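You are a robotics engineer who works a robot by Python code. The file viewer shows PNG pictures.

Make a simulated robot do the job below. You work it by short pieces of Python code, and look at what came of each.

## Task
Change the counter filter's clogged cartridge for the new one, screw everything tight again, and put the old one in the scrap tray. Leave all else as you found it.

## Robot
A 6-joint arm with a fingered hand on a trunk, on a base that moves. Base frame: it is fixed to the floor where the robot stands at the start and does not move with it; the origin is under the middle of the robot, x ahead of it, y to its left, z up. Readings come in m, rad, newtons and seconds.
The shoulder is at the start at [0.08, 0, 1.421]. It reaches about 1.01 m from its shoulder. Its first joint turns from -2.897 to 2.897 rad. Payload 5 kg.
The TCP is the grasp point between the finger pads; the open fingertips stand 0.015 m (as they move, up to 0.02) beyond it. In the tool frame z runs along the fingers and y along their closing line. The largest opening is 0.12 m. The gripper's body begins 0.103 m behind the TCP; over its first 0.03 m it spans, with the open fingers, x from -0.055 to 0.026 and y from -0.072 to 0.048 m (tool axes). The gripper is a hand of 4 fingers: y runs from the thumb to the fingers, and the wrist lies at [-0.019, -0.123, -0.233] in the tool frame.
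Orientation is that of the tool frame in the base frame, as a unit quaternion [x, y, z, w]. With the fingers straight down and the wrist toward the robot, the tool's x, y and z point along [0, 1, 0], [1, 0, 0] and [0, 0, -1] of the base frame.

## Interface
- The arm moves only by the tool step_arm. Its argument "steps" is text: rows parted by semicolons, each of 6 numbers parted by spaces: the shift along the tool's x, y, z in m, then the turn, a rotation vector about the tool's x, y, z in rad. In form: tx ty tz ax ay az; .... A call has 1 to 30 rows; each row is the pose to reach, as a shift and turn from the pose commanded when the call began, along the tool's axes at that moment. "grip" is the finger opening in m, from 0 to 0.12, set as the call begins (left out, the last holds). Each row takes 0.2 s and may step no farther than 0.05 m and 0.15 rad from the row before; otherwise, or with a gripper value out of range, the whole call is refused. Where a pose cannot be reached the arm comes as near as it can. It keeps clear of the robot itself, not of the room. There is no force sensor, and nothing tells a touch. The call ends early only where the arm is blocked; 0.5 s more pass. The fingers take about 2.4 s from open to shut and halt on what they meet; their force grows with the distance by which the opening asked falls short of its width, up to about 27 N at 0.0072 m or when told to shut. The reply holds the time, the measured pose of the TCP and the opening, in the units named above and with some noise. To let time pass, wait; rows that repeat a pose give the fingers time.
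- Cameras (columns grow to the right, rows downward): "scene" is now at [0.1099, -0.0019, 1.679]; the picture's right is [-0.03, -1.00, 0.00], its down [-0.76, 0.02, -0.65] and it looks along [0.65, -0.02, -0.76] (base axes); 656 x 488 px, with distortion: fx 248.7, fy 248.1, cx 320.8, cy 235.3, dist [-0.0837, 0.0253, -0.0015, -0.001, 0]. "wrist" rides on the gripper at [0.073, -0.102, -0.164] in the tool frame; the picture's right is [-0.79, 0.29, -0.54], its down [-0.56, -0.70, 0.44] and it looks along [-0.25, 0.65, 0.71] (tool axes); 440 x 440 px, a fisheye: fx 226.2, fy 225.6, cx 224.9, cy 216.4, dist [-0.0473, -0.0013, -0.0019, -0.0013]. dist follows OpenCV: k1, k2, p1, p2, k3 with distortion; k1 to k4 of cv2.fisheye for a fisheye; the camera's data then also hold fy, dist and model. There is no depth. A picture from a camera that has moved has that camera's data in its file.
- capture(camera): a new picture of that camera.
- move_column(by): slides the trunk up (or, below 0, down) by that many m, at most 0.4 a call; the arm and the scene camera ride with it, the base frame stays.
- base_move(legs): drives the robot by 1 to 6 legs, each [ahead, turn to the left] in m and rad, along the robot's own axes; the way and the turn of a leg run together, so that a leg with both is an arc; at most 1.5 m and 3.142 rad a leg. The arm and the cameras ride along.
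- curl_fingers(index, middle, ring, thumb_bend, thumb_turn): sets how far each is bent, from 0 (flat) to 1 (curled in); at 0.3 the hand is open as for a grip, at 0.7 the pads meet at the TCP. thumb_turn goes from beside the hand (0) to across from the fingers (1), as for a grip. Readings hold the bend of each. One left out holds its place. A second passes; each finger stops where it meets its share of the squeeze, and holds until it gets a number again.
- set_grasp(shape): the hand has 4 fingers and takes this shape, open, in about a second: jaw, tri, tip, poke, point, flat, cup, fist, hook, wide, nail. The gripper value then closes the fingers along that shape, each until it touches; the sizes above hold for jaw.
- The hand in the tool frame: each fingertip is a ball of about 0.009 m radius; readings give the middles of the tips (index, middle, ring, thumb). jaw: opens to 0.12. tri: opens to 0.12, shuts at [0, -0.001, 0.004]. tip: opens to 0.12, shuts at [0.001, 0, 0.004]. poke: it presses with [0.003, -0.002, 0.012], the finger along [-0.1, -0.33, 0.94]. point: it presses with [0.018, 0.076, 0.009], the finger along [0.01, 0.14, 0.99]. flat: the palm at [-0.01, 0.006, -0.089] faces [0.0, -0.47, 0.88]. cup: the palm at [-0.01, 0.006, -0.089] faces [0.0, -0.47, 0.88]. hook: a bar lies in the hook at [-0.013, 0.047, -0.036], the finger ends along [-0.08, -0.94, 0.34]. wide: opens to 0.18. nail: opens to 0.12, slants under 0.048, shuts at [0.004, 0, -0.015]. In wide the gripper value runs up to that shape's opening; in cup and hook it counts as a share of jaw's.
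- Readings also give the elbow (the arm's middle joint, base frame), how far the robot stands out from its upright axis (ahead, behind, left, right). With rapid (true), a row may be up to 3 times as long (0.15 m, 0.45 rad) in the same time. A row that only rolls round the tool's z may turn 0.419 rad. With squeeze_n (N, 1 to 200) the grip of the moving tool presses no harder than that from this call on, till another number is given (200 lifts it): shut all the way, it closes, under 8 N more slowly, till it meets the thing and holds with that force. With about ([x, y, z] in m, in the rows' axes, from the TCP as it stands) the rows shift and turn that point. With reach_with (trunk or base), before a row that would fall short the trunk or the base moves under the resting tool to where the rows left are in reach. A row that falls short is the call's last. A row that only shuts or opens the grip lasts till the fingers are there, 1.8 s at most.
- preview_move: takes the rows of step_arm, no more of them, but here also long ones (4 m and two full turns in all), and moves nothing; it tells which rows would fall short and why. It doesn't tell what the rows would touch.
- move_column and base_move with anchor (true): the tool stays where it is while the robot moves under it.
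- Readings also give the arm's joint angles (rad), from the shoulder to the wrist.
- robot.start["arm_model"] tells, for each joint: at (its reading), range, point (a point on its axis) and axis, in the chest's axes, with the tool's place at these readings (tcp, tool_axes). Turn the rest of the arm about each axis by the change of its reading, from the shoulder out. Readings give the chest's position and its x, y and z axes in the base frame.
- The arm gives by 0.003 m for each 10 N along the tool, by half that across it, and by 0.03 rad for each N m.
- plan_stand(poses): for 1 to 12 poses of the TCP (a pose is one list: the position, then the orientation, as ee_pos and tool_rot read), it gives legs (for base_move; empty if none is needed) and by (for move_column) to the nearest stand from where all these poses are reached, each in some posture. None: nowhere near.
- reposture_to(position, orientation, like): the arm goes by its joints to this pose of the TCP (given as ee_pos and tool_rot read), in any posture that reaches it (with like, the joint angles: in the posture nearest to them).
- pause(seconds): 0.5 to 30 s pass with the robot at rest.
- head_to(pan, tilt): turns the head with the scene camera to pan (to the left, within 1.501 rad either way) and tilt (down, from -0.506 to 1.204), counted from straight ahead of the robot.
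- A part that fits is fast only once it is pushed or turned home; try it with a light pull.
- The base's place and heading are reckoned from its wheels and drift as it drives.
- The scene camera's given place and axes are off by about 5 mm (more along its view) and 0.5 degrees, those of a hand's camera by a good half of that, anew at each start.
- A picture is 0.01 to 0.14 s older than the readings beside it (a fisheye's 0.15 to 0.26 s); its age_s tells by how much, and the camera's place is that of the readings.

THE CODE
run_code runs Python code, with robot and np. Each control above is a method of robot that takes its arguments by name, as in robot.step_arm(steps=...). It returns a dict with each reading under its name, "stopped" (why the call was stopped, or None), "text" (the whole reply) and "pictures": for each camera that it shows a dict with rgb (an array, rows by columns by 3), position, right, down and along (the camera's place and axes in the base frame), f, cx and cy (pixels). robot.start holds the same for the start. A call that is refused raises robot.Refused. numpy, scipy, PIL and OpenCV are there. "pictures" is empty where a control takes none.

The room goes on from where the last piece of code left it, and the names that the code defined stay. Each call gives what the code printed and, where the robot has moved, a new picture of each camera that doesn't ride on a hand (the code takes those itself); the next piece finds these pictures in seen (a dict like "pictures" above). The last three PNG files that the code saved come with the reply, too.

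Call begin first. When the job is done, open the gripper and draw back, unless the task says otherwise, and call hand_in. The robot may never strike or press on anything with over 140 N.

Request:
begin()

```text
The code runs in /workdir/runs/start0.
time_s: 0.0
ee_pos: [0.4559, 0.551, 1.1043]
tool_rot: [0.707, 0.707, 0.0, 0.0]
opening: 0.1198
shape: jaw
bend: [0.3, 0.3, 0.3, 0.3, 0.97]
fingertips: [[0.008, 0.0678, 0.0038], [-0.0131, 0.0686, 0.0054], [-0.0354, 0.0687, 0.0005], [0.0004, -0.0688, 0.0019]]
joint angles: [-1.126, 0.742, 0.0, 1.531, -0.609, -1.894, 0.813]
elbow: [0.2125, 0.2737, 1.1464]
trunk travel left (down, up): [-0.7, 0.14]
robot x, y, heading: [0.0019, 0.0023, 0.001]
stands out: [0.548, 0.296, 0.641, 0.338]
chest position: [0.0008, -0.0004, 1.4206]
chest axes: [[1.0, 0.0, -0.0001], [0.0, 1.0, -0.0002], [0.0001, 0.0002, 1.0]]
head pan, tilt: [-0.028, 0.862]
at 0 s; pictures: scene
```

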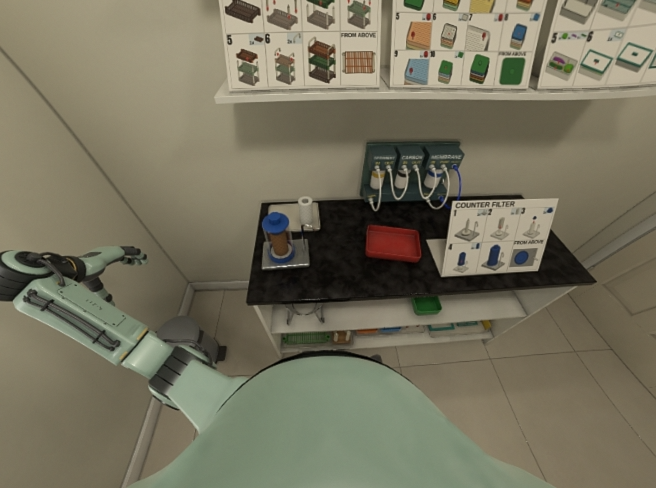

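```python
import numpy as np, cv2
from PIL import Image
print(robot.start.keys())
print(robot.start['text'])
print(robot.start['arm_model'])
p=robot.start['pictures']['scene']
print({k:v for k,v in p.items() if k!='rgb'})
im=Image.fromarray(p['rgb'])
im.crop((240,180,340,290)).resize((1000,1100),Image.LANCZOS).save('a.png')
im.crop((420,185,580,290)).resize((1280,840),Image.LANCZOS).save('b.png')
```

```text
dict_keys(['stopped', 'text', 'time_s', 'ee_pos', 'tool_rot', 'opening', 'shape', 'bend', 'fingertips', 'joint angles', 'elbow', 'trunk travel left (down, up)', 'robot x, y, heading', 'stands out', 'chest position', 'chest axes', 'head pan, tilt', 'pictures', 'arm_model'])
time_s: 0.0
ee_pos: [0.4559, 0.551, 1.1043]
tool_rot: [0.707, 0.707, 0.0, 0.0]
opening: 0.1198
shape: jaw
bend: [0.3, 0.3, 0.3, 0.3, 0.97]
fingertips: [[0.008, 0.0678, 0.0038], [-0.0131, 0.0686, 0.0054], [-0.0354, 0.0687, 0.0005], [0.0004, -0.0688, 0.0019]]
joint angles: [-1.126, 0.742, 0.0, 1.531, -0.609, -1.894, 0.813]
elbow: [0.2125, 0.2737, 1.1464]
trunk travel left (down, up): [-0.7, 0.14]
robot x, y, heading: [0.0019, 0.0023, 0.001]
stands out: [0.548, 0.296, 0.641, 0.338]
chest position: [0.0008, -0.0004, 1.4206]
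chest axes: [[1.0, 0.0, -0.0001], [0.0, 1.0, -0.0002], [0.0001, 0.0002, 1.0]]
head pan, tilt: [-0.028, 0.862]
{'at': [-1.12504, 0.74176, 0.0, 1.53153, -0.60929, -1.89438, 0.81332], 'range': [[-2.86234, 2.86234], [-1.15192, 2.16421], [0.0, 0.0], [0.03491, 2.56563], [-2.86234, 2.86234], [-2.00713, 2.00713], [-3.00197, 3.00197]], 'point': [[0.0799, -0.0003, 0.1051], [0.0799, -0.0003, 0.0001], [0.1155, 0.0742, -0.09], [0.2108, 0.2737, -0.2739], [0.2574, 0.3711, -0.2332], [0.3334, 0.5303, -0.0838], [0.3755, 0.5303, -0.1397]], 'axis': [[0.0001, 0.0002, -1.0], [0.9023, -0.4311, 0.0], [0.0, 0.0, 0.0], [0.9023, -0.4311, 0.0], [0.3291, 0.6886, 0.6462], [0.5805, -0.6872, 0.4367], [0.6015, 0.0004, -0.7989]], 'slides': [False, False, False, False, False, False, False], 'tcp': [0.4563, 0.5498, -0.3168], 'tool_axes': [[-0.0001, 1.0, 0.0004], [1.0, 0.0001, -0.0004], [-0.0004, 0.0004, -1.0]]}
{'position': array([ 0.1099, -0.0019,  1.679 ]), 'right': array([-2.830e-02, -9.996e-01,  2.000e-04]), 'down': array([-0.7595,  0.0213, -0.6501]), 'along': array([ 0.6499, -0.0185, -0.7598]), 'f': 248.7, 'cx': 320.8, 'cy': 235.3, 'fy': 248.1, 'dist': array([-0.0837,  0.0253, -0.0015, -0.001 ,  0.    ]), 'model': 'radial', 'age_s': 0.023}
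at 0 s; pictures: a.png, b.png
```

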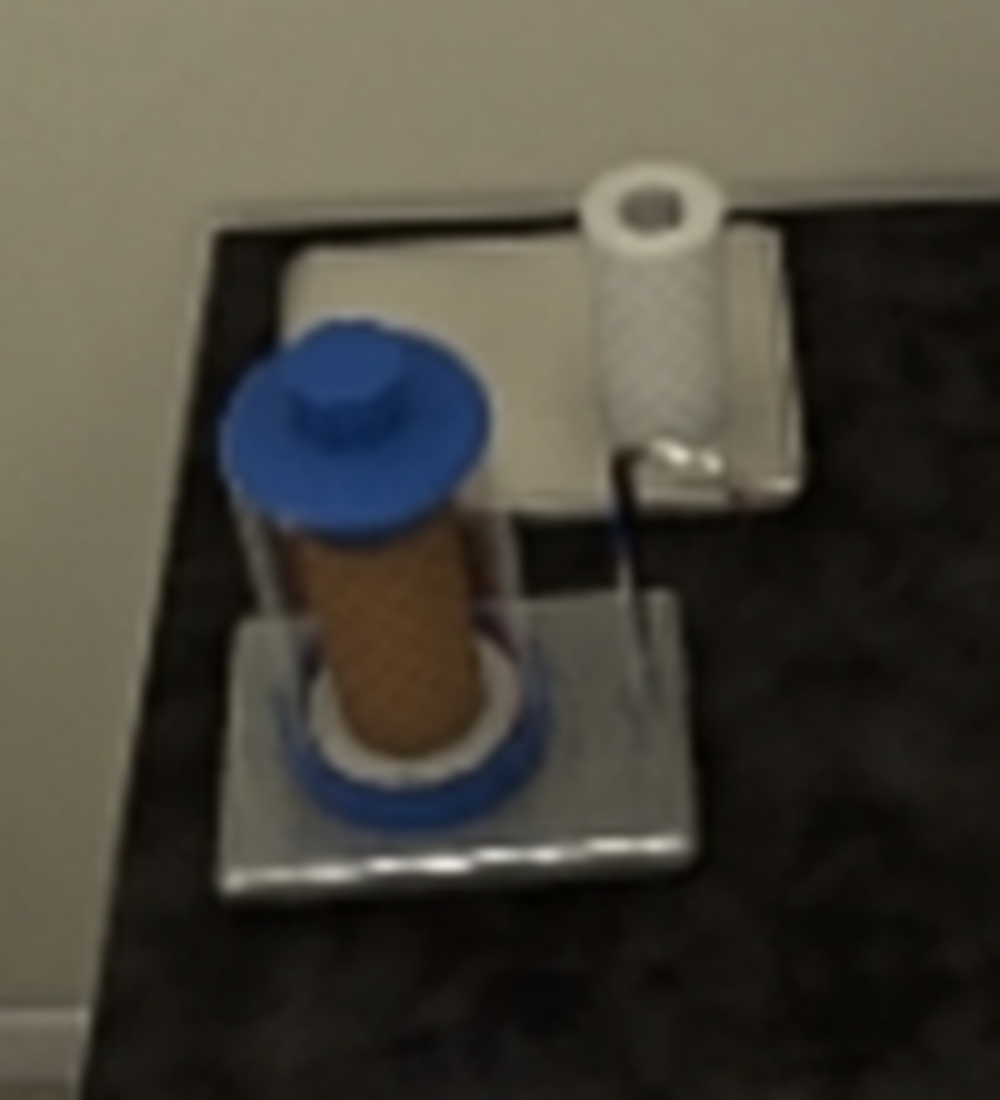

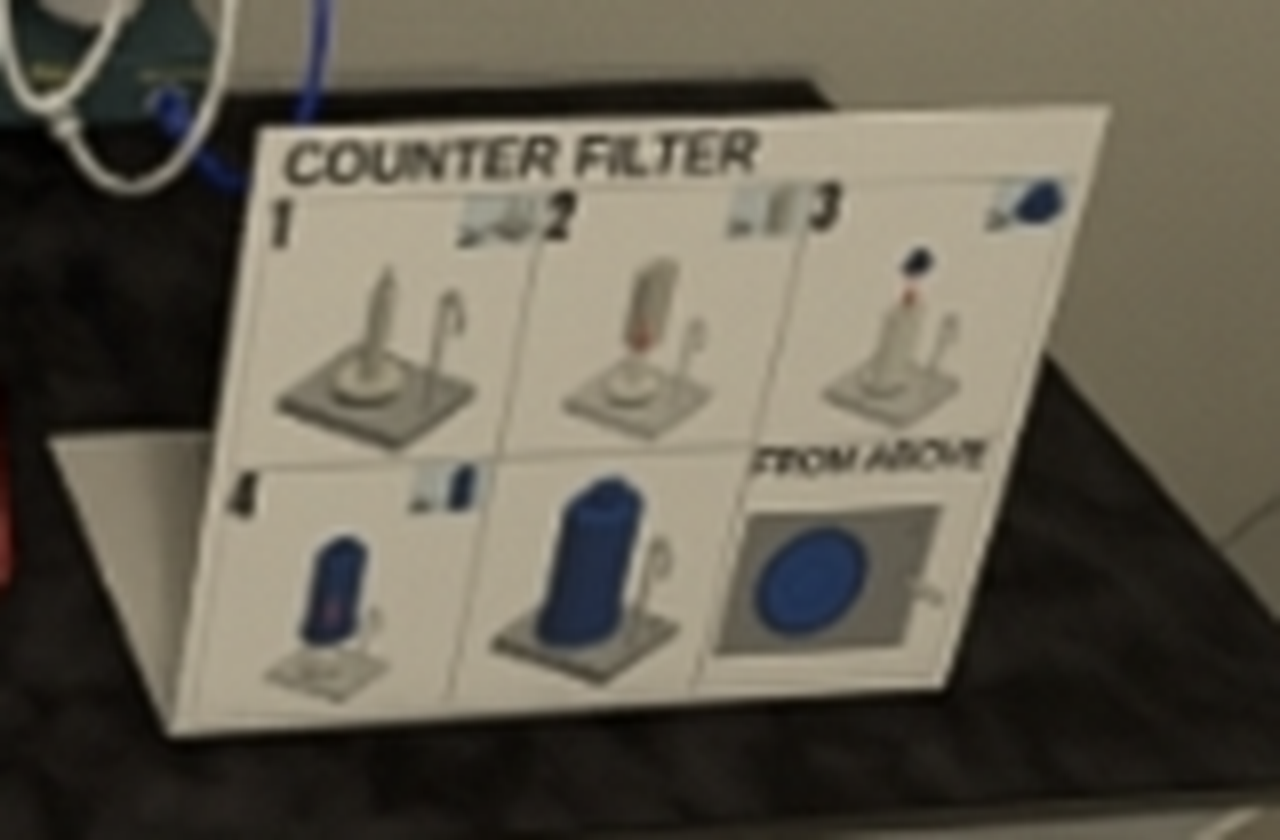

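```python
from scipy.spatial.transform import Rotation as Rot
import time, pickle
def ray(p,u,v):
    K=np.array([[p['f'],0,p['cx']],[0,p.get('fy',p['f']),p['cy']],[0,0,1.]])
    pt=np.array([[[u,v]]],float)
    if p.get('model')=='radial':
        n=cv2.undistortPointsIter(pt,K,np.array(p['dist'],float),None,None,(3,100,1e-9))[0,0]
    else:
        n=cv2.fisheye.undistortPoints(pt,K,np.array(p['dist'],float)[:4])[0,0]
    d=p['right']*n[0]+p['down']*n[1]+p['along']
    return np.array(p['position']),d/np.linalg.norm(d)
def proj(p,X):
    X=np.atleast_2d(np.array(X,float))
    K=np.array([[p['f'],0,p['cx']],[0,p.get('fy',p['f']),p['cy']],[0,0,1.]])
    Xc=(X-p['position'])@np.array([p['right'],p['down'],p['along']]).T
    if p.get('model')=='radial':
        return cv2.projectPoints(Xc.reshape(-1,1,3),np.zeros(3),np.zeros(3),K,np.array(p['dist'],float))[0].reshape(-1,2)
    r=np.hypot(Xc[:,0],Xc[:,1]); th=np.arctan2(r,Xc[:,2]); k=p['dist']
    td=th*(1+k[0]*th**2+k[1]*th**4+k[2]*th**6+k[3]*th**8)
    s=td/np.maximum(r,1e-12)
    return np.c_[K[0,0]*Xc[:,0]*s+K[0,2],K[1,1]*Xc[:,1]*s+K[1,2]]
def onz(p,u,v,z):
    o,d=ray(p,u,v); return o+d*(z-o[2])/d[2]
def tri(obs):
    A=np.zeros((3,3));b=np.zeros(3)
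    for p,u,v in obs:
        o,d=ray(p,u,v);M=np.eye(3)-np.outer(d,d);A+=M;b+=M@o
    X=np.linalg.solve(A,b)
    return X,[np.round(proj(p,X)[0]-[u,v],1) for p,u,v in obs]
def crop(p,box,name,s=8,grid=True):
    x0,y0,x1,y1=box
    im=Image.fromarray(p['rgb']).crop(box).resize((int((x1-x0)*s),int((y1-y0)*s)),Image.BICUBIC)
    a=np.array(im)
    if grid:
        st=10 if (x1-x0)<160 else (20 if x1-x0<300 else 50)
        for x in range((x0//st+1)*st,x1,st):
            X=int((x-x0+.5)*s); cv2.line(a,(X,0),(X,10),(255,255,0),1); cv2.putText(a,str(x),(X-14,24),0,0.45,(255,255,0),1)
        for y in range((y0//st+1)*st,y1,st):
            Y=int((y-y0+.5)*s); cv2.line(a,(0,Y),(10,Y),(255,255,0),1); cv2.putText(a,str(y),(12,Y+4),0,0.45,(255,255,0),1)
    Image.fromarray(a).save(name)
    return a
P0=robot.start['pictures']['scene']
for z in (0.7,0.8,0.9):
    print(z,[np.round(onz(P0,*uv,z),3) for uv in [(247,304),(262,203),(596,283),(522,195),(281,252)]])
r=robot.head_to(pan=0.7,tilt=0.7)
Image.fromarray(r['pictures']['scene']['rgb']).save('a.png')
r=robot.head_to(pan=-0.8,tilt=0.7)
Image.fromarray(r['pictures']['scene']['rgb']).save('b.png')
r=robot.head_to(pan=0,tilt=0.7)
print(r['text'])
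```

```text
0.7 [array([0.572, 0.297, 0.7  ]), array([1.207, 0.312, 0.7  ]), array([ 0.61 , -1.321,  0.7  ]), array([ 1.248, -1.32 ,  0.7  ]), array([0.845, 0.173, 0.7  ])]
0.8 [array([0.525, 0.267, 0.8  ]), array([1.095, 0.28 , 0.8  ]), array([ 0.558, -1.186,  0.8  ]), array([ 1.132, -1.185,  0.8  ]), array([0.77 , 0.155, 0.8  ])]
0.9 [array([0.478, 0.236, 0.9  ]), array([0.982, 0.248, 0.9  ]), array([ 0.507, -1.051,  0.9  ]), array([ 1.015, -1.051,  0.9  ]), array([0.695, 0.137, 0.9  ])]
Traceback (most recent call last):
  File "code2", line 47, in <module>
    Image.fromarray(r['pictures']['scene']['rgb']).save('a.png')
                    ~~~~~~~~~~~~~^^^^^^^^^
KeyError: 'scene'
at 1 s; pictures: scene
```

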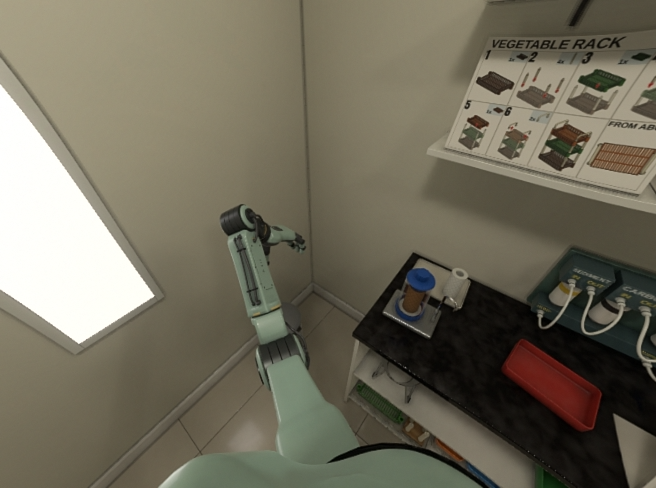

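```python
def cap(c='scene'):
    r=robot.capture(camera=c); return r['pictures'][c]
P1=seen['scene']
r=robot.head_to(pan=-0.8,tilt=0.7)
Image.fromarray(cap()['rgb']).save('b.png')
r=robot.head_to(pan=0,tilt=0.7)
print(r['text'])
W0=cap('wrist'); print({k:v for k,v in W0.items() if k!='rgb'})
Image.fromarray(W0['rgb']).resize((880,880),Image.BICUBIC).save('a.png')
```

```text
time_s: 5.0
ee_pos: [0.4559, 0.551, 1.1043]
tool_rot: [0.707, 0.707, 0.0, 0.0]
opening: 0.1198
shape: jaw
bend: [0.3, 0.3, 0.3, 0.3, 0.97]
fingertips: [[0.008, 0.0678, 0.0038], [-0.0131, 0.0686, 0.0054], [-0.0354, 0.0687, 0.0005], [0.0004, -0.0688, 0.0019]]
joint angles: [-1.126, 0.742, 0.0, 1.531, -0.609, -1.894, 0.813]
elbow: [0.2125, 0.2737, 1.1464]
trunk travel left (down, up): [-0.7, 0.14]
robot x, y, heading: [0.0019, 0.0023, 0.001]
stands out: [0.548, 0.296, 0.641, 0.338]
chest position: [0.0008, -0.0004, 1.4206]
chest axes: [[1.0, 0.0, 0.0], [0.0, 1.0, -0.0002], [0.0, 0.0002, 1.0]]
head pan, tilt: [0.002, 0.702]
{'position': array([0.3552, 0.6245, 1.2669]), 'right': array([ 0.2892, -0.79  ,  0.5405]), 'down': array([-0.7003, -0.5596, -0.4432]), 'along': array([ 0.6526, -0.2505, -0.7151]), 'f': 226.2, 'cx': 224.9, 'cy': 216.4, 'fy': 225.6, 'dist': array([-0.0473, -0.0013, -0.0019, -0.0013]), 'model': 'fisheye', 'age_s': 0.183}
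at 5 s; pictures: scene, b.png, a.png
```

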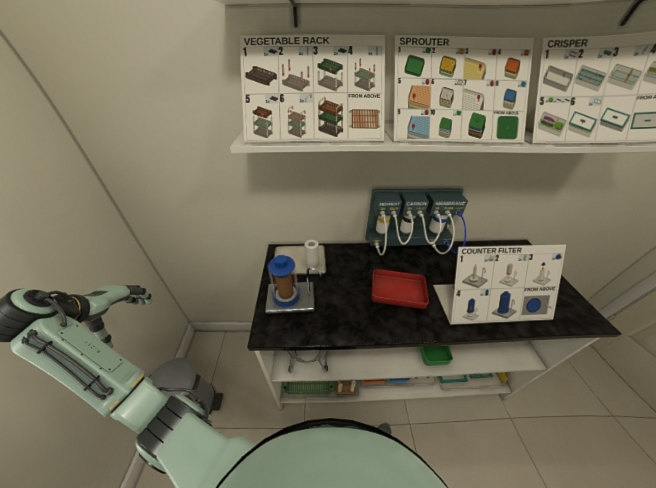

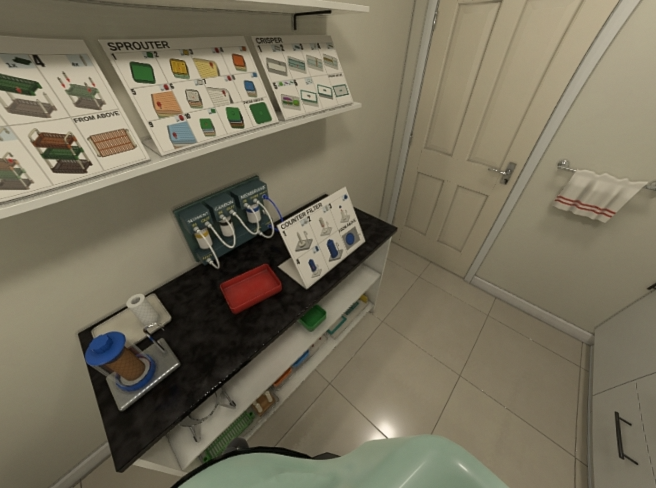

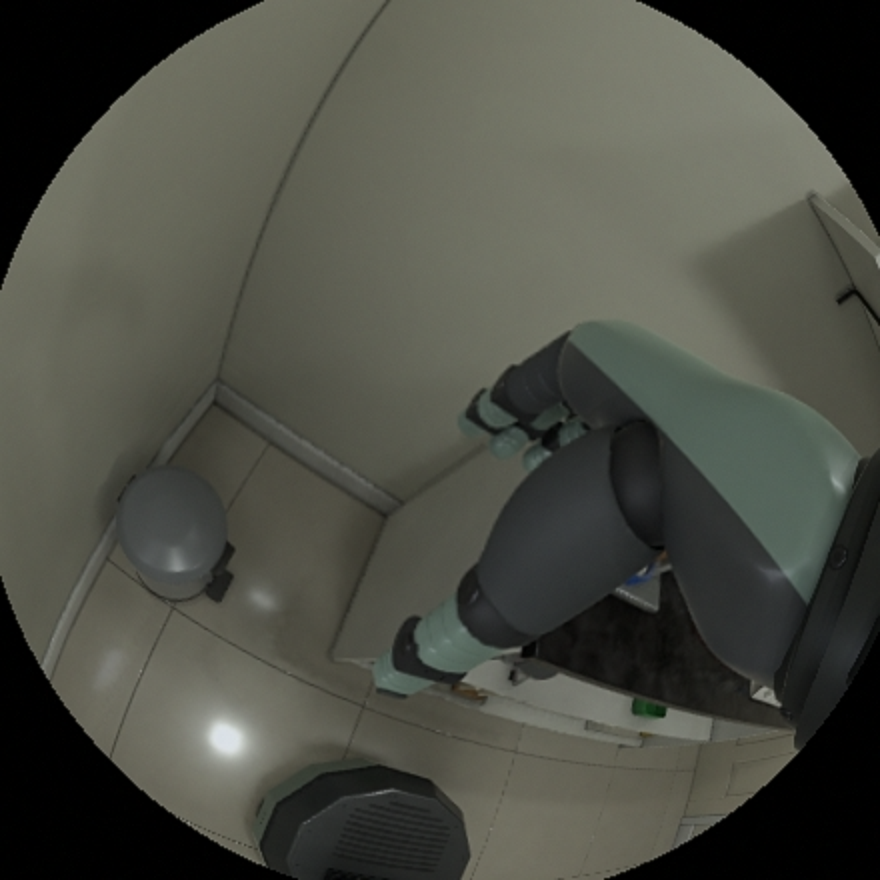

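```python
robot.head_to(pan=0.15,tilt=0.75)
PA=cap()
r=robot.move_column(by=-0.38)
robot.head_to(pan=0.15,tilt=0.55)
PB=cap()
print(r['text'])
for p in (PA,PB): print(p['position'], proj(p,[[0.75,0.15,0.85]]))
u,v=proj(PA,[0.8,0.12,0.85])[0].astype(int); crop(PA,(u-60,v-60,u+60,v+60),'a.png')
u,v=proj(PB,[0.8,0.12,0.85])[0].astype(int); crop(PB,(u-70,v-70,u+70,v+70),'b.png',7)
```

```text
time_s: 11.2
ee_pos: [0.4561, 0.5504, 0.7237]
tool_rot: [0.707, 0.707, 0.0, 0.0]
opening: 0.1198
shape: jaw
bend: [0.3, 0.3, 0.3, 0.3, 0.97]
fingertips: [[0.008, 0.0678, 0.0038], [-0.0131, 0.0686, 0.0054], [-0.0354, 0.0687, 0.0005], [0.0004, -0.0688, 0.0019]]
joint angles: [-1.124, 0.738, 0.0, 1.529, -0.607, -1.89, 0.817]
elbow: [0.2118, 0.2723, 0.7691]
trunk travel left (down, up): [-0.32, 0.52]
robot x, y, heading: [0.0019, 0.0023, 0.001]
stands out: [0.549, 0.296, 0.641, 0.338]
chest position: [0.0001, -0.0006, 1.0435]
chest axes: [[1.0, 0.0, 0.0001], [0.0, 1.0, -0.0001], [-0.0001, 0.0001, 1.0]]
head pan, tilt: [0.148, 0.75]
[0.1146 0.0129 1.6883] [[310.84106765 275.7220141 ]]
[0.1217 0.0142 1.329 ] [[308.33927615 257.37186079]]
at 12 s; pictures: scene, a.png, b.png
```

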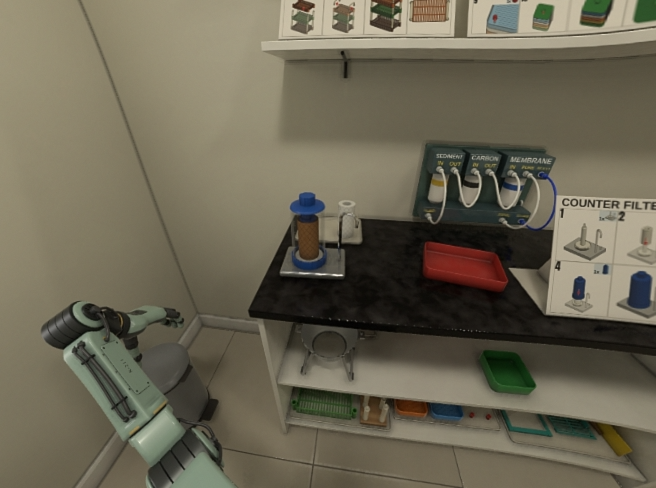

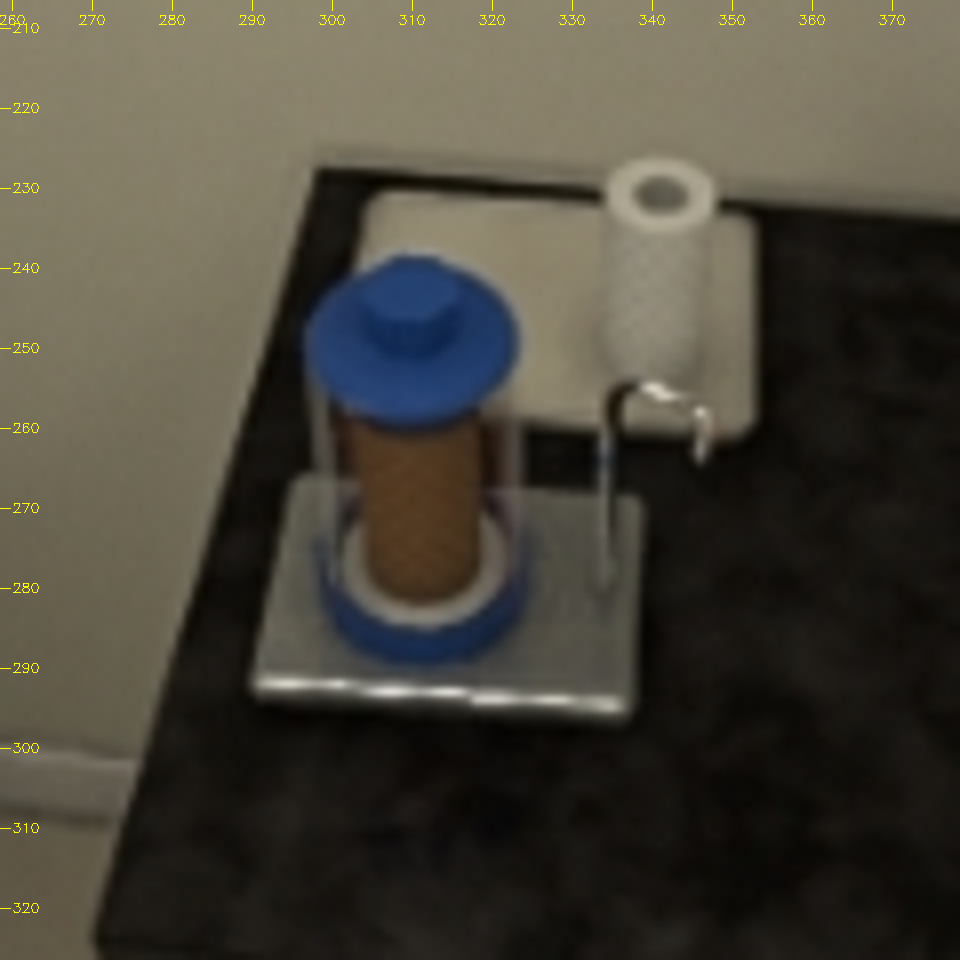

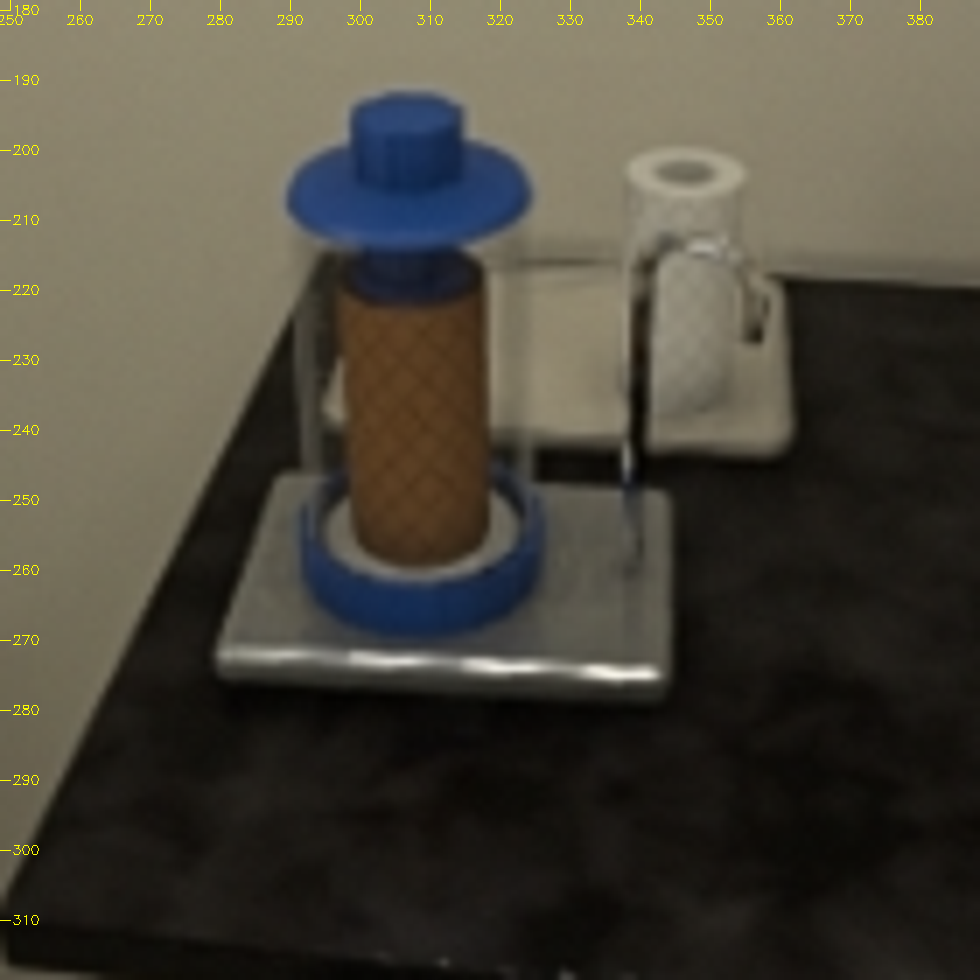

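```python
def cA(x,y): return (PA,258+x/8-.5,206+y/8-.5)
u,v=proj(PA,[0.8,0.12,0.85])[0].astype(int); print(u-60,v-60); oa=(u-60,v-60)
u,v=proj(PB,[0.8,0.12,0.85])[0].astype(int); print(u-70,v-70); ob=(u-70,v-70)
def cA(x,y): return (PA,oa[0]+x/8-.5,oa[1]+y/8-.5)
def cB(x,y): return (PB,ob[0]+x/7-.5,ob[1]+y/7-.5)
for n,a,b in [('knobtop',(411,288),(408,113)),('newtop',(661,194),(686,172)),('plateFL',(252,685),(216,655)),('plateFR',(634,705),(668,675)),('plateBR',(643,496),(671,490)),('cnt BL',(316,168),(322,255)),('spout tip',(702,462),(753,341)),('spout base',(605,590),(632,570)),('capL',(306,345),(287,193)),('capR',(518,342),(532,190))]:
    X,e=tri([cA(*a),cB(*b)]); print(n,np.round(X,3),e)
robot.head_to(pan=-0.7,tilt=0.45)
PC=cap()
crop(PC,(240,170,440,330),'a.png',6,False)
Image.fromarray(PC['rgb']).save('b.png')
```

```text
259 207
249 179
knobtop [0.72  0.142 1.078] [array([-0.1,  0. ]), array([0.1, 0. ])]
newtop [0.913 0.044 0.975] [array([-0.1, -0. ]), array([0.1, 0. ])]
plateFL [0.645 0.213 0.868] [array([-0., -0.]), array([-0., -0.])]
plateFR [0.662 0.029 0.867] [array([-0.3, -0. ]), array([0.4, 0. ])]
plateBR [0.792 0.037 0.868] [array([-0.2, -0. ]), array([0.3, 0. ])]
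cnt BL [1.058 0.272 0.838] [array([ 0.1, -0. ]), array([-0.2,  0. ])]
spout tip [0.708 0.008 0.998] [array([0.1, 0. ]), array([-0.1, -0. ])]
spout base [0.727 0.05  0.868] [array([-0.2, -0. ]), array([0.2, 0. ])]
capL [0.708 0.188 1.048] [array([ 0., -0.]), array([-0.,  0.])]
capR [0.723 0.095 1.048] [array([-0.1,  0. ]), array([0.1, 0. ])]
at 14 s; pictures: scene, a.png, b.png
```

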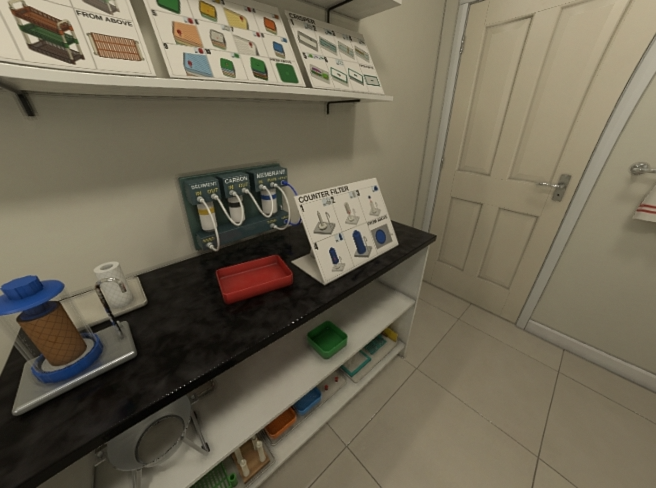

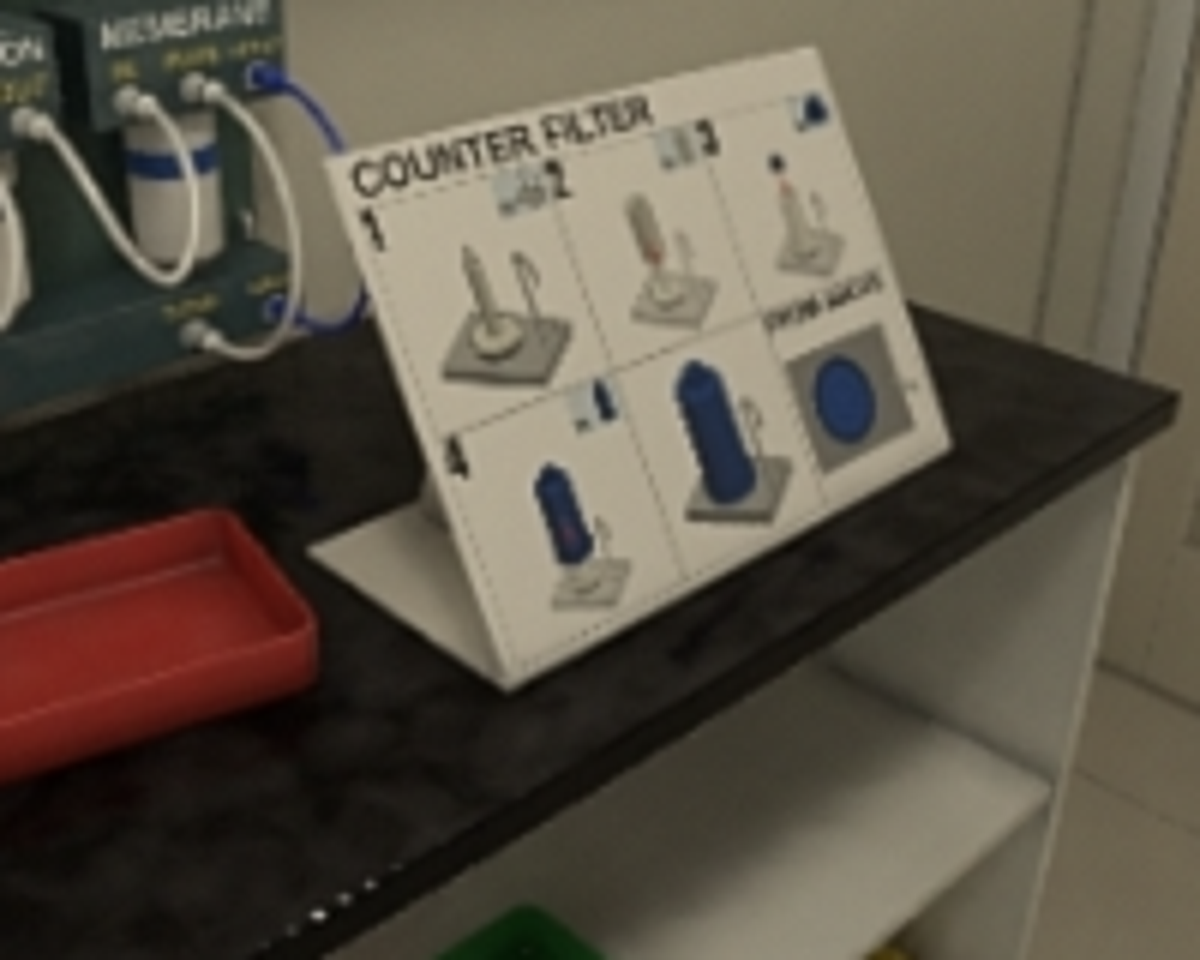

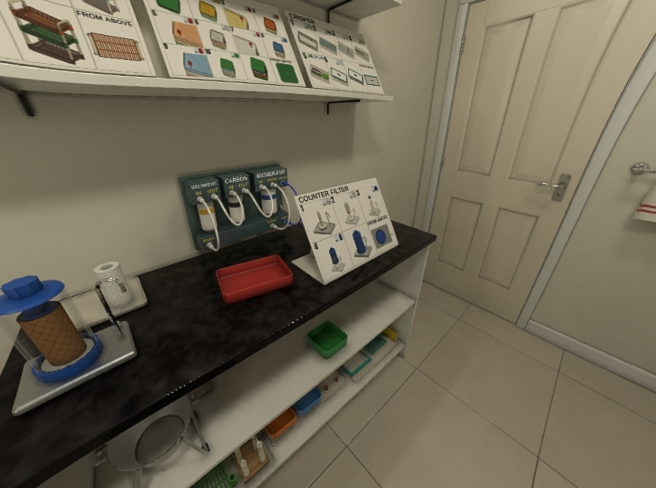

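```python
crop(PA,(220,40,640,400),'a.png',3)
crop(PB,(230,10,650,370),'b.png',3)
robot.head_to(pan=0.0,tilt=0.6)
r=robot.move_column(by=0.4)
r=robot.move_column(by=0.1)
print(r['text'])
```

```text
time_s: 22.4
ee_pos: [0.4571, 0.5497, 1.2226]
tool_rot: [0.707, 0.707, -0.001, -0.001]
opening: 0.1198
shape: jaw
bend: [0.3, 0.3, 0.3, 0.3, 0.97]
fingertips: [[0.008, 0.0678, 0.0038], [-0.0131, 0.0686, 0.0054], [-0.0354, 0.0687, 0.0005], [0.0004, -0.0688, 0.0019]]
joint angles: [-1.126, 0.742, 0.0, 1.531, -0.609, -1.895, 0.813]
elbow: [0.2101, 0.2753, 1.2681]
trunk travel left (down, up): [-0.82, 0.02]
robot x, y, heading: [0.0019, 0.0023, 0.001]
stands out: [0.548, 0.296, 0.641, 0.338]
chest position: [-0.0001, 0.0005, 1.5389]
chest axes: [[1.0, 0.0, -0.0001], [0.0, 1.0, -0.0003], [0.0001, 0.0003, 1.0]]
head pan, tilt: [0.0, 0.602]
at 22 s; pictures: scene, a.png, b.png
```

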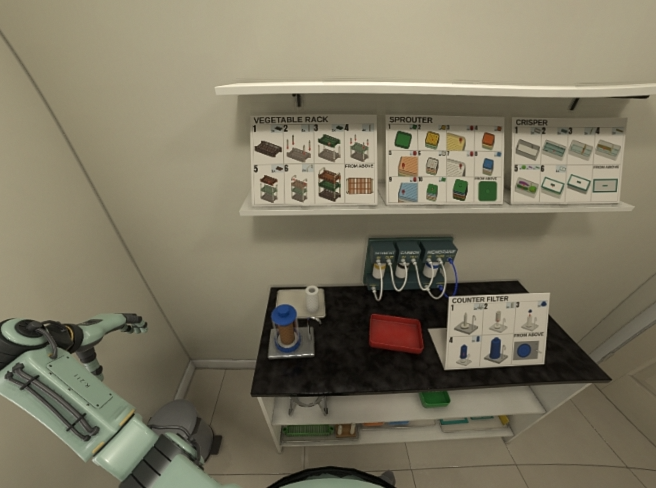

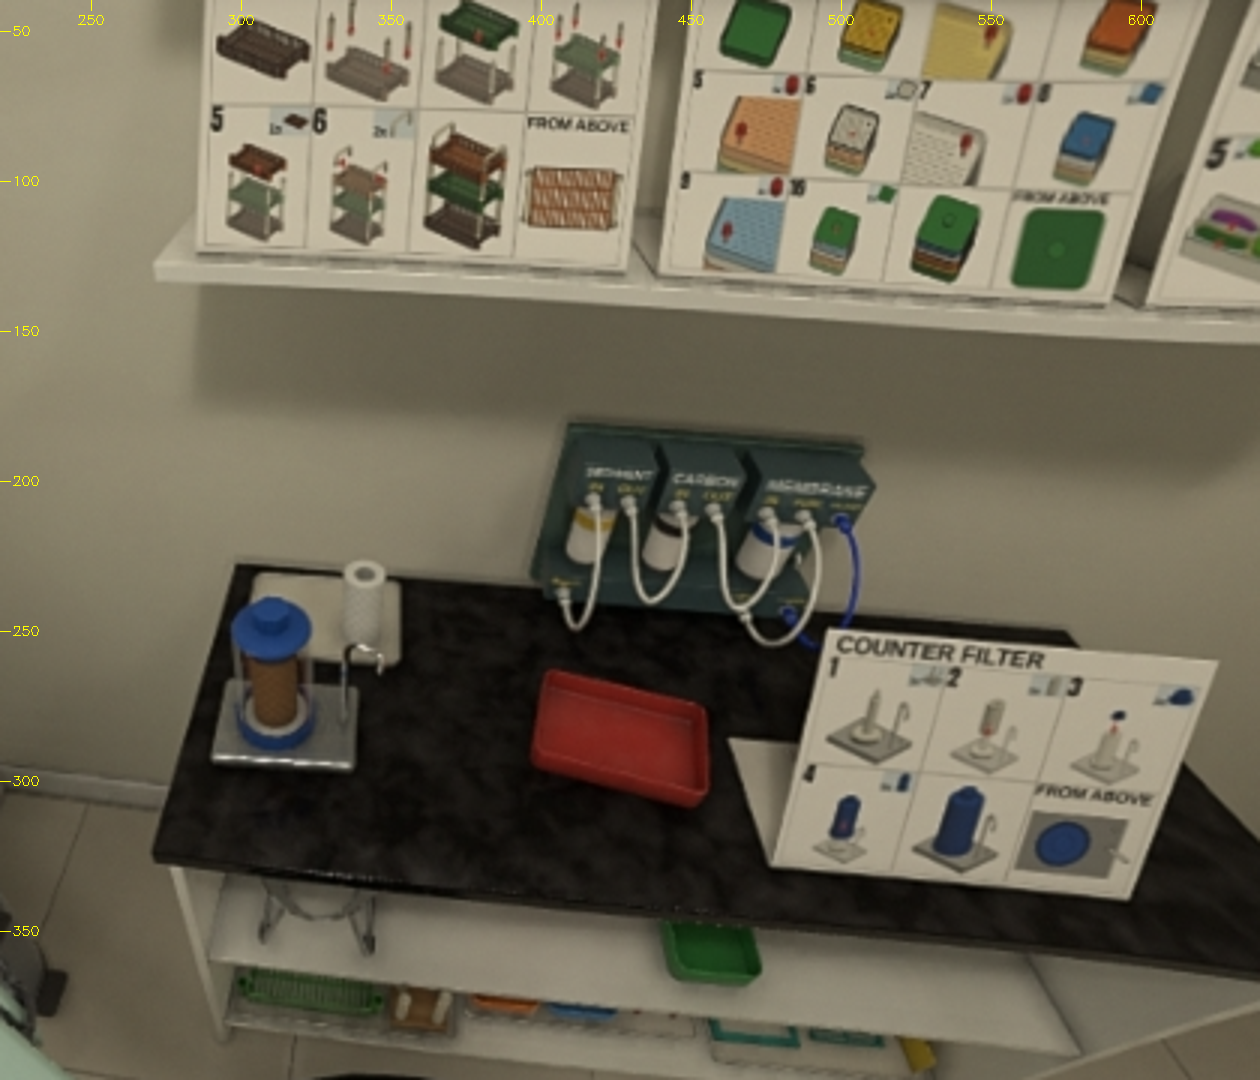

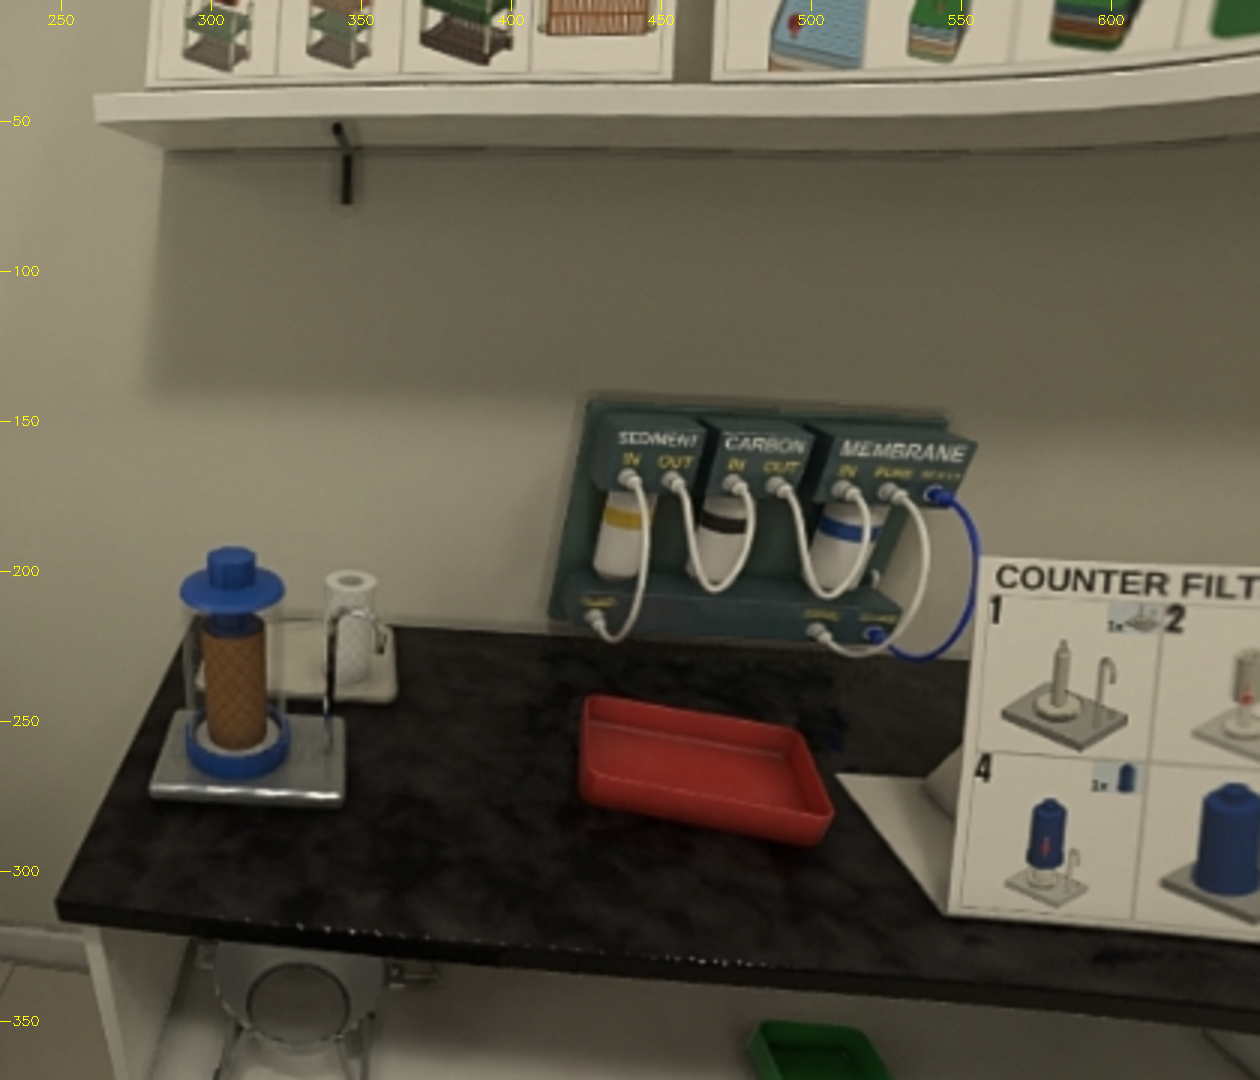

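```python
PD=seen['scene']
def a3(x,y): return (PA,220+x/3-.5,40+y/3-.5)
def b3(x,y): return (PB,230+x/3-.5,10+y/3-.5)
for n,a,b in [('shelf top corner',(155,263),(94,96)),('tray BL',(547,671),(586,697)),('tray BR',(706,703),(800,729)),('tray FR',(706,795),(830,815)),('tray FL',(533,755),(582,770)),('cnt FL',(154,853),(57,900)),('cloth FR',(400,660),(396,690)),('card base',(728,738),(836,774))]:
    X,e=tri([a3(*a),b3(*b)]); print(n,np.round(X,3),e)
o,d=ray(PD,216,87); print('upper shelf', o+d*(0.31-o[1])/d[1])
AM=robot.start['arm_model']
at=np.array(AM['at']);pts=np.array(AM['point']);axs=np.array(AM['axis']);rng=np.array(AM['range'])
def fk(q,full=False):
    R=np.eye(3);t=np.zeros(3);out=[]
    for i in range(7):
        out.append(R@pts[i]+t)
        if i==2: continue
        Ri=Rot.from_rotvec(axs[i]/np.linalg.norm(axs[i])*(q[i]-at[i])).as_matrix()
        t=t+R@(pts[i]-Ri@pts[i]); R=R@Ri
    p=R@np.array(AM['tcp'])+t; Rt=R@np.array(AM['tool_axes']).T
    return (p,Rt,out) if full else (p,Rt)
from scipy.optimize import least_squares
idx=[0,1,3,4,5,6]
def ik(p,R,q0):
    def f(x):
        q=np.zeros(7);q[idx]=x
        pp,RR=fk(q); return np.r_[pp-p,0.3*Rot.from_matrix(RR@R.T).as_rotvec()]
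    x0=np.clip(np.array(q0)[idx],rng[idx,0]+1e-4,rng[idx,1]-1e-4)
    s=least_squares(f,x0,bounds=(rng[idx,0],rng[idx,1]))
    q=np.zeros(7);q[idx]=s.x
    return q,np.linalg.norm(s.fun)
R0=np.array([[0,1,0],[1,0,0],[0,0,-1.]]).T
def Ry(yaw): return Rot.from_euler('z',yaw).as_matrix()@R0
for dx in (0,0.12):
  for zt in (1.06,):
    print('dx',dx,'z',zt)
    for sg in (1,-1):
        q=np.array([0,0.7,0,1.3,0,-1.5,0.])
        for yd in range(0,sg*181,sg*20):
            q,e=ik(np.array([0.718-dx,0.142,zt-1.54]),Ry(np.radians(yd)),q)
            print(yd,np.round(q,2),round(e,4))
```

```text
shelf top corner [0.836 0.27  1.428] [array([-0.2,  0. ]), array([0.2, 0. ])]
tray BL [ 0.847 -0.227  0.883] [array([-0.4, -0.1]), array([0.5, 0.1])]
tray BR [ 0.82  -0.448  0.881] [array([-0.1, -0. ]), array([0.1, 0. ])]
tray FR [ 0.66  -0.404  0.894] [array([-0.8, -0.5]), array([1.3, 0.5])]
tray FL [ 0.685 -0.19   0.903] [array([-1. , -0.4]), array([1.5, 0.4])]
cnt FL [0.51  0.254 0.853] [array([-0.1,  0. ]), array([ 0.2, -0.1])]
cloth FR [ 0.847 -0.018  0.873] [array([-0.4, -0. ]), array([0.5, 0. ])]
card base [ 0.787 -0.483  0.849] [array([-0.1, -0. ]), array([0.1, 0. ])]
upper shelf [0.95539778 0.31       1.78136344]
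dx 0 z 1.06
0 [-0.23  0.43  0.    1.57 -0.14 -1.37  0.22] 0.0
20 [-0.15  0.44  0.    1.55  0.12 -1.36 -0.18] 0.0
40 [-0.09  0.5   0.    1.46  0.36 -1.41 -0.57] 0.0
60 [-0.04  0.59  0.    1.3   0.53 -1.51 -0.93] 0.0
80 [-0.03  0.71  0.    1.07  0.63 -1.62 -1.28] 0.0
100 [-0.04  0.88  0.    0.76  0.65 -1.71 -1.64] 0.0
120 [-0.06  1.14  0.    0.21  0.57 -1.65 -2.07] 0.0061
140 [-0.1   1.16  0.    0.21  0.46 -1.76 -2.34] 0.0282
160 [-0.15  1.17  0.    0.21  0.31 -1.85 -2.62] 0.043
180 [-0.21  1.17  0.    0.21  0.13 -1.9  -2.93] 0.0492
0 [-0.23  0.43  0.    1.57 -0.14 -1.37  0.22] 0.0
-20 [-0.31  0.46  0.    1.52 -0.38 -1.45  0.6 ] 0.0
-40 [-0.37  0.53  0.    1.41 -0.56 -1.58  0.96] 0.0
-60 [-0.4   0.63  0.    1.22 -0.65 -1.73  1.3 ] 0.0
-80 [-0.41  0.77  0.    0.97 -0.65 -1.85  1.66] 0.0
-100 [-0.39  0.95  0.    0.61 -0.56 -1.89  2.05] 0.0
-120 [-0.36  1.15  0.    0.21 -0.41 -1.83  2.44] 0.0148
-140 [-0.32  1.16  0.    0.21 -0.24 -1.89  2.74] 0.0344
-160 [-0.26  1.16  0.    0.22 -0.06 -1.93  3.  ] 0.0476
-180 [-0.15  1.25  0.    0.03  0.11 -1.82  3.  ] 0.1047
dx 0.12 z 1.06
0 [-0.3   0.17  0.    1.97 -0.18 -1.51  0.25] 0.0
20 [-0.2   0.17  0.    1.96  0.09 -1.49 -0.13] 0.0
40 [-0.11  0.22  0.    1.89  0.34 -1.55 -0.5 ] 0.0
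60 [-0.06  0.3   0.    1.77  0.53 -1.67 -0.83] 0.0
80 [-0.03  0.4   0.    1.62  0.65 -1.81 -1.13] 0.0
100 [-0.04  0.5   0.    1.45  0.7  -1.95 -1.43] 0.0
120 [-0.08  0.61  0.    1.22  0.67 -2.01 -1.76] 0.0238
140 [-0.13  0.88  0.    0.67  0.52 -2.01 -2.19] 0.0469
160 [-0.18  1.06  0.    0.31  0.34 -2.01 -2.56] 0.0405
180 [-0.25  1.19  0.    0.03  0.16 -1.92 -2.89] 0.032
0 [-0.3   0.17  0.    1.97 -0.18 -1.51  0.25] 0.0
-20 [-0.4   0.2   0.    1.92 -0.42 -1.61  0.62] 0.0
-40 [-0.47  0.27  0.    1.82 -0.6  -1.76  0.95] 0.0
-60 [-0.5   0.36  0.    1.68 -0.7  -1.93  1.25] 0.0
-80 [-0.49  0.44  0.    1.51 -0.71 -2.01  1.58] 0.0235
-100 [-0.46  0.57  0.    1.21 -0.63 -2.01  1.96] 0.0651
-120 [-0.43  1.05  0.    0.31 -0.39 -2.01  2.5 ] 0.0628
-140 [-0.37  1.18  0.    0.03 -0.2  -1.93  2.83] 0.0436
-160 [-0.29  1.19  0.    0.03 -0.03 -1.95  3.  ] 0.0438
-180 [-0.17  1.19  0.    0.03  0.12 -1.94  3.  ] 0.1065
at 22 s; pictures: none, as the robot has not moved
```

```python
S={}
def upd(r):
    S['r']=r; S['p']=np.array(r['ee_pos']); S['R']=Rot.from_quat(r['tool_rot']).as_matrix(); return r
def sync():
    S['cp']=S['p'].copy(); S['cR']=S['R'].copy()
def yaw_of(R): return np.degrees(np.arctan2(R[1,1],R[0,1]))
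def st(tag=''):
    r=S['r']
    e=Rot.from_matrix(S['R']@S['cR'].T).as_rotvec()
    print(tag,'t',r['time_s'],'p',np.round(S['p'],4),'yaw %.1f'%yaw_of(S['R']),'err mm',np.round((S['p']-S['cp'])*1000,1),'rot',np.round(e,3),'open',r['opening'],'stopped',r['stopped'])
def rows_from(poses):
    out=[]
    for p,R in poses:
        t=S['cR'].T@(np.array(p)-S['cp']); a=Rot.from_matrix(S['cR'].T@R).as_rotvec()
        out.append(' '.join('%.5f'%x for x in np.r_[t,a]))
    return '; '.join(out)
def run(poses,**kw):
    for i in range(0,len(poses),30):
        ch=poses[i:i+30]
        r=upd(robot.step_arm(steps=rows_from(ch),**kw))
        S['cp']=np.array(ch[-1][0],float); S['cR']=ch[-1][1].copy()
        if r['stopped'] or 'short' in r['text']:
            print('!!',r['text']); S['bad']=True; raise RuntimeError('move stopped')
    return r
def path(p,R,step=0.03,astep=0.1,p0=None,R0_=None):
    p0=S['cp'] if p0 is None else p0; Ra=S['cR'] if R0_ is None else R0_
    p=np.array(p,float); rv=Rot.from_matrix(Ra.T@R).as_rotvec()
    n=max(1,int(np.ceil(max(np.linalg.norm(p-p0)/step,np.linalg.norm(rv)/astep))))
    return [(p0+(p-p0)*k/n,Ra@Rot.from_rotvec(rv*k/n).as_matrix()) for k in range(1,n+1)]
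def goto(p,R=None,step=0.03,astep=0.1,**kw):
    R=S['cR'] if R is None else R
    return run(path(p,R,step,astep),**kw)
def Y(d): return Ry(np.radians(d))
upd(robot.base_move(legs=[[0.05,0]])); sync(); print(S['r']['text'])
goto([0.60,0.30,1.20],Y(0)); st()
W1=cap('wrist'); Image.fromarray(W1['rgb']).resize((880,880),Image.BICUBIC).save('a.png')
print(S['r']['text'])
```

```text
time_s: 23.9
ee_pos: [0.5107, 0.5504, 1.2221]
tool_rot: [0.707, 0.707, -0.001, -0.002]
opening: 0.1198
shape: jaw
bend: [0.3, 0.3, 0.3, 0.3, 0.97]
fingertips: [[0.008, 0.0678, 0.0038], [-0.0131, 0.0686, 0.0054], [-0.0354, 0.0687, 0.0005], [0.0004, -0.0688, 0.0019]]
joint angles: [-1.124, 0.744, 0.0, 1.532, -0.609, -1.895, 0.812]
elbow: [0.2583, 0.2747, 1.269]
trunk travel left (down, up): [-0.819, 0.021]
robot x, y, heading: [0.0529, -0.0014, 0.001]
stands out: [0.552, 0.296, 0.641, 0.338]
chest position: [0.0563, -0.0001, 1.5404]
chest axes: [[1.0, 0.0001, -0.0031], [-0.0001, 1.0, -0.0004], [0.0031, 0.0004, 1.0]]
head pan, tilt: [0.0, 0.602]
 t 26.1 p [0.5976 0.2983 1.2019] yaw 0.2 err mm [-2.4 -1.7  1.9] rot [0.003 0.003 0.003] open 0.1198 stopped None
time_s: 26.1
ee_pos: [0.5976, 0.2983, 1.2019]
tool_rot: [0.706, 0.708, 0.0, -0.002]
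opening: 0.1198
shape: jaw
bend: [0.3, 0.3, 0.3, 0.3, 0.97]
fingertips: [[0.008, 0.0678, 0.0038], [-0.0131, 0.0686, 0.0054], [-0.0354, 0.0687, 0.0005], [0.0004, -0.0688, 0.0019]]
joint angles: [-0.682, 0.436, 0.0, 2.059, -0.415, -1.936, 0.421]
elbow: [0.2914, 0.1306, 1.1882]
joints allow a turn about the tool's z of: [0.175, -1.571]
trunk travel left (down, up): [-0.819, 0.021]
robot x, y, heading: [0.0527, -0.0014, 0.001]
stands out: [0.639, 0.296, 0.389, 0.338]
chest position: [0.0513, -0.0007, 1.5394]
chest axes: [[1.0, 0.0003, -0.0002], [-0.0003, 1.0, 0.0004], [0.0002, -0.0004, 1.0]]
head pan, tilt: [0.0, 0.602]
at 26 s; pictures: scene, a.png
```

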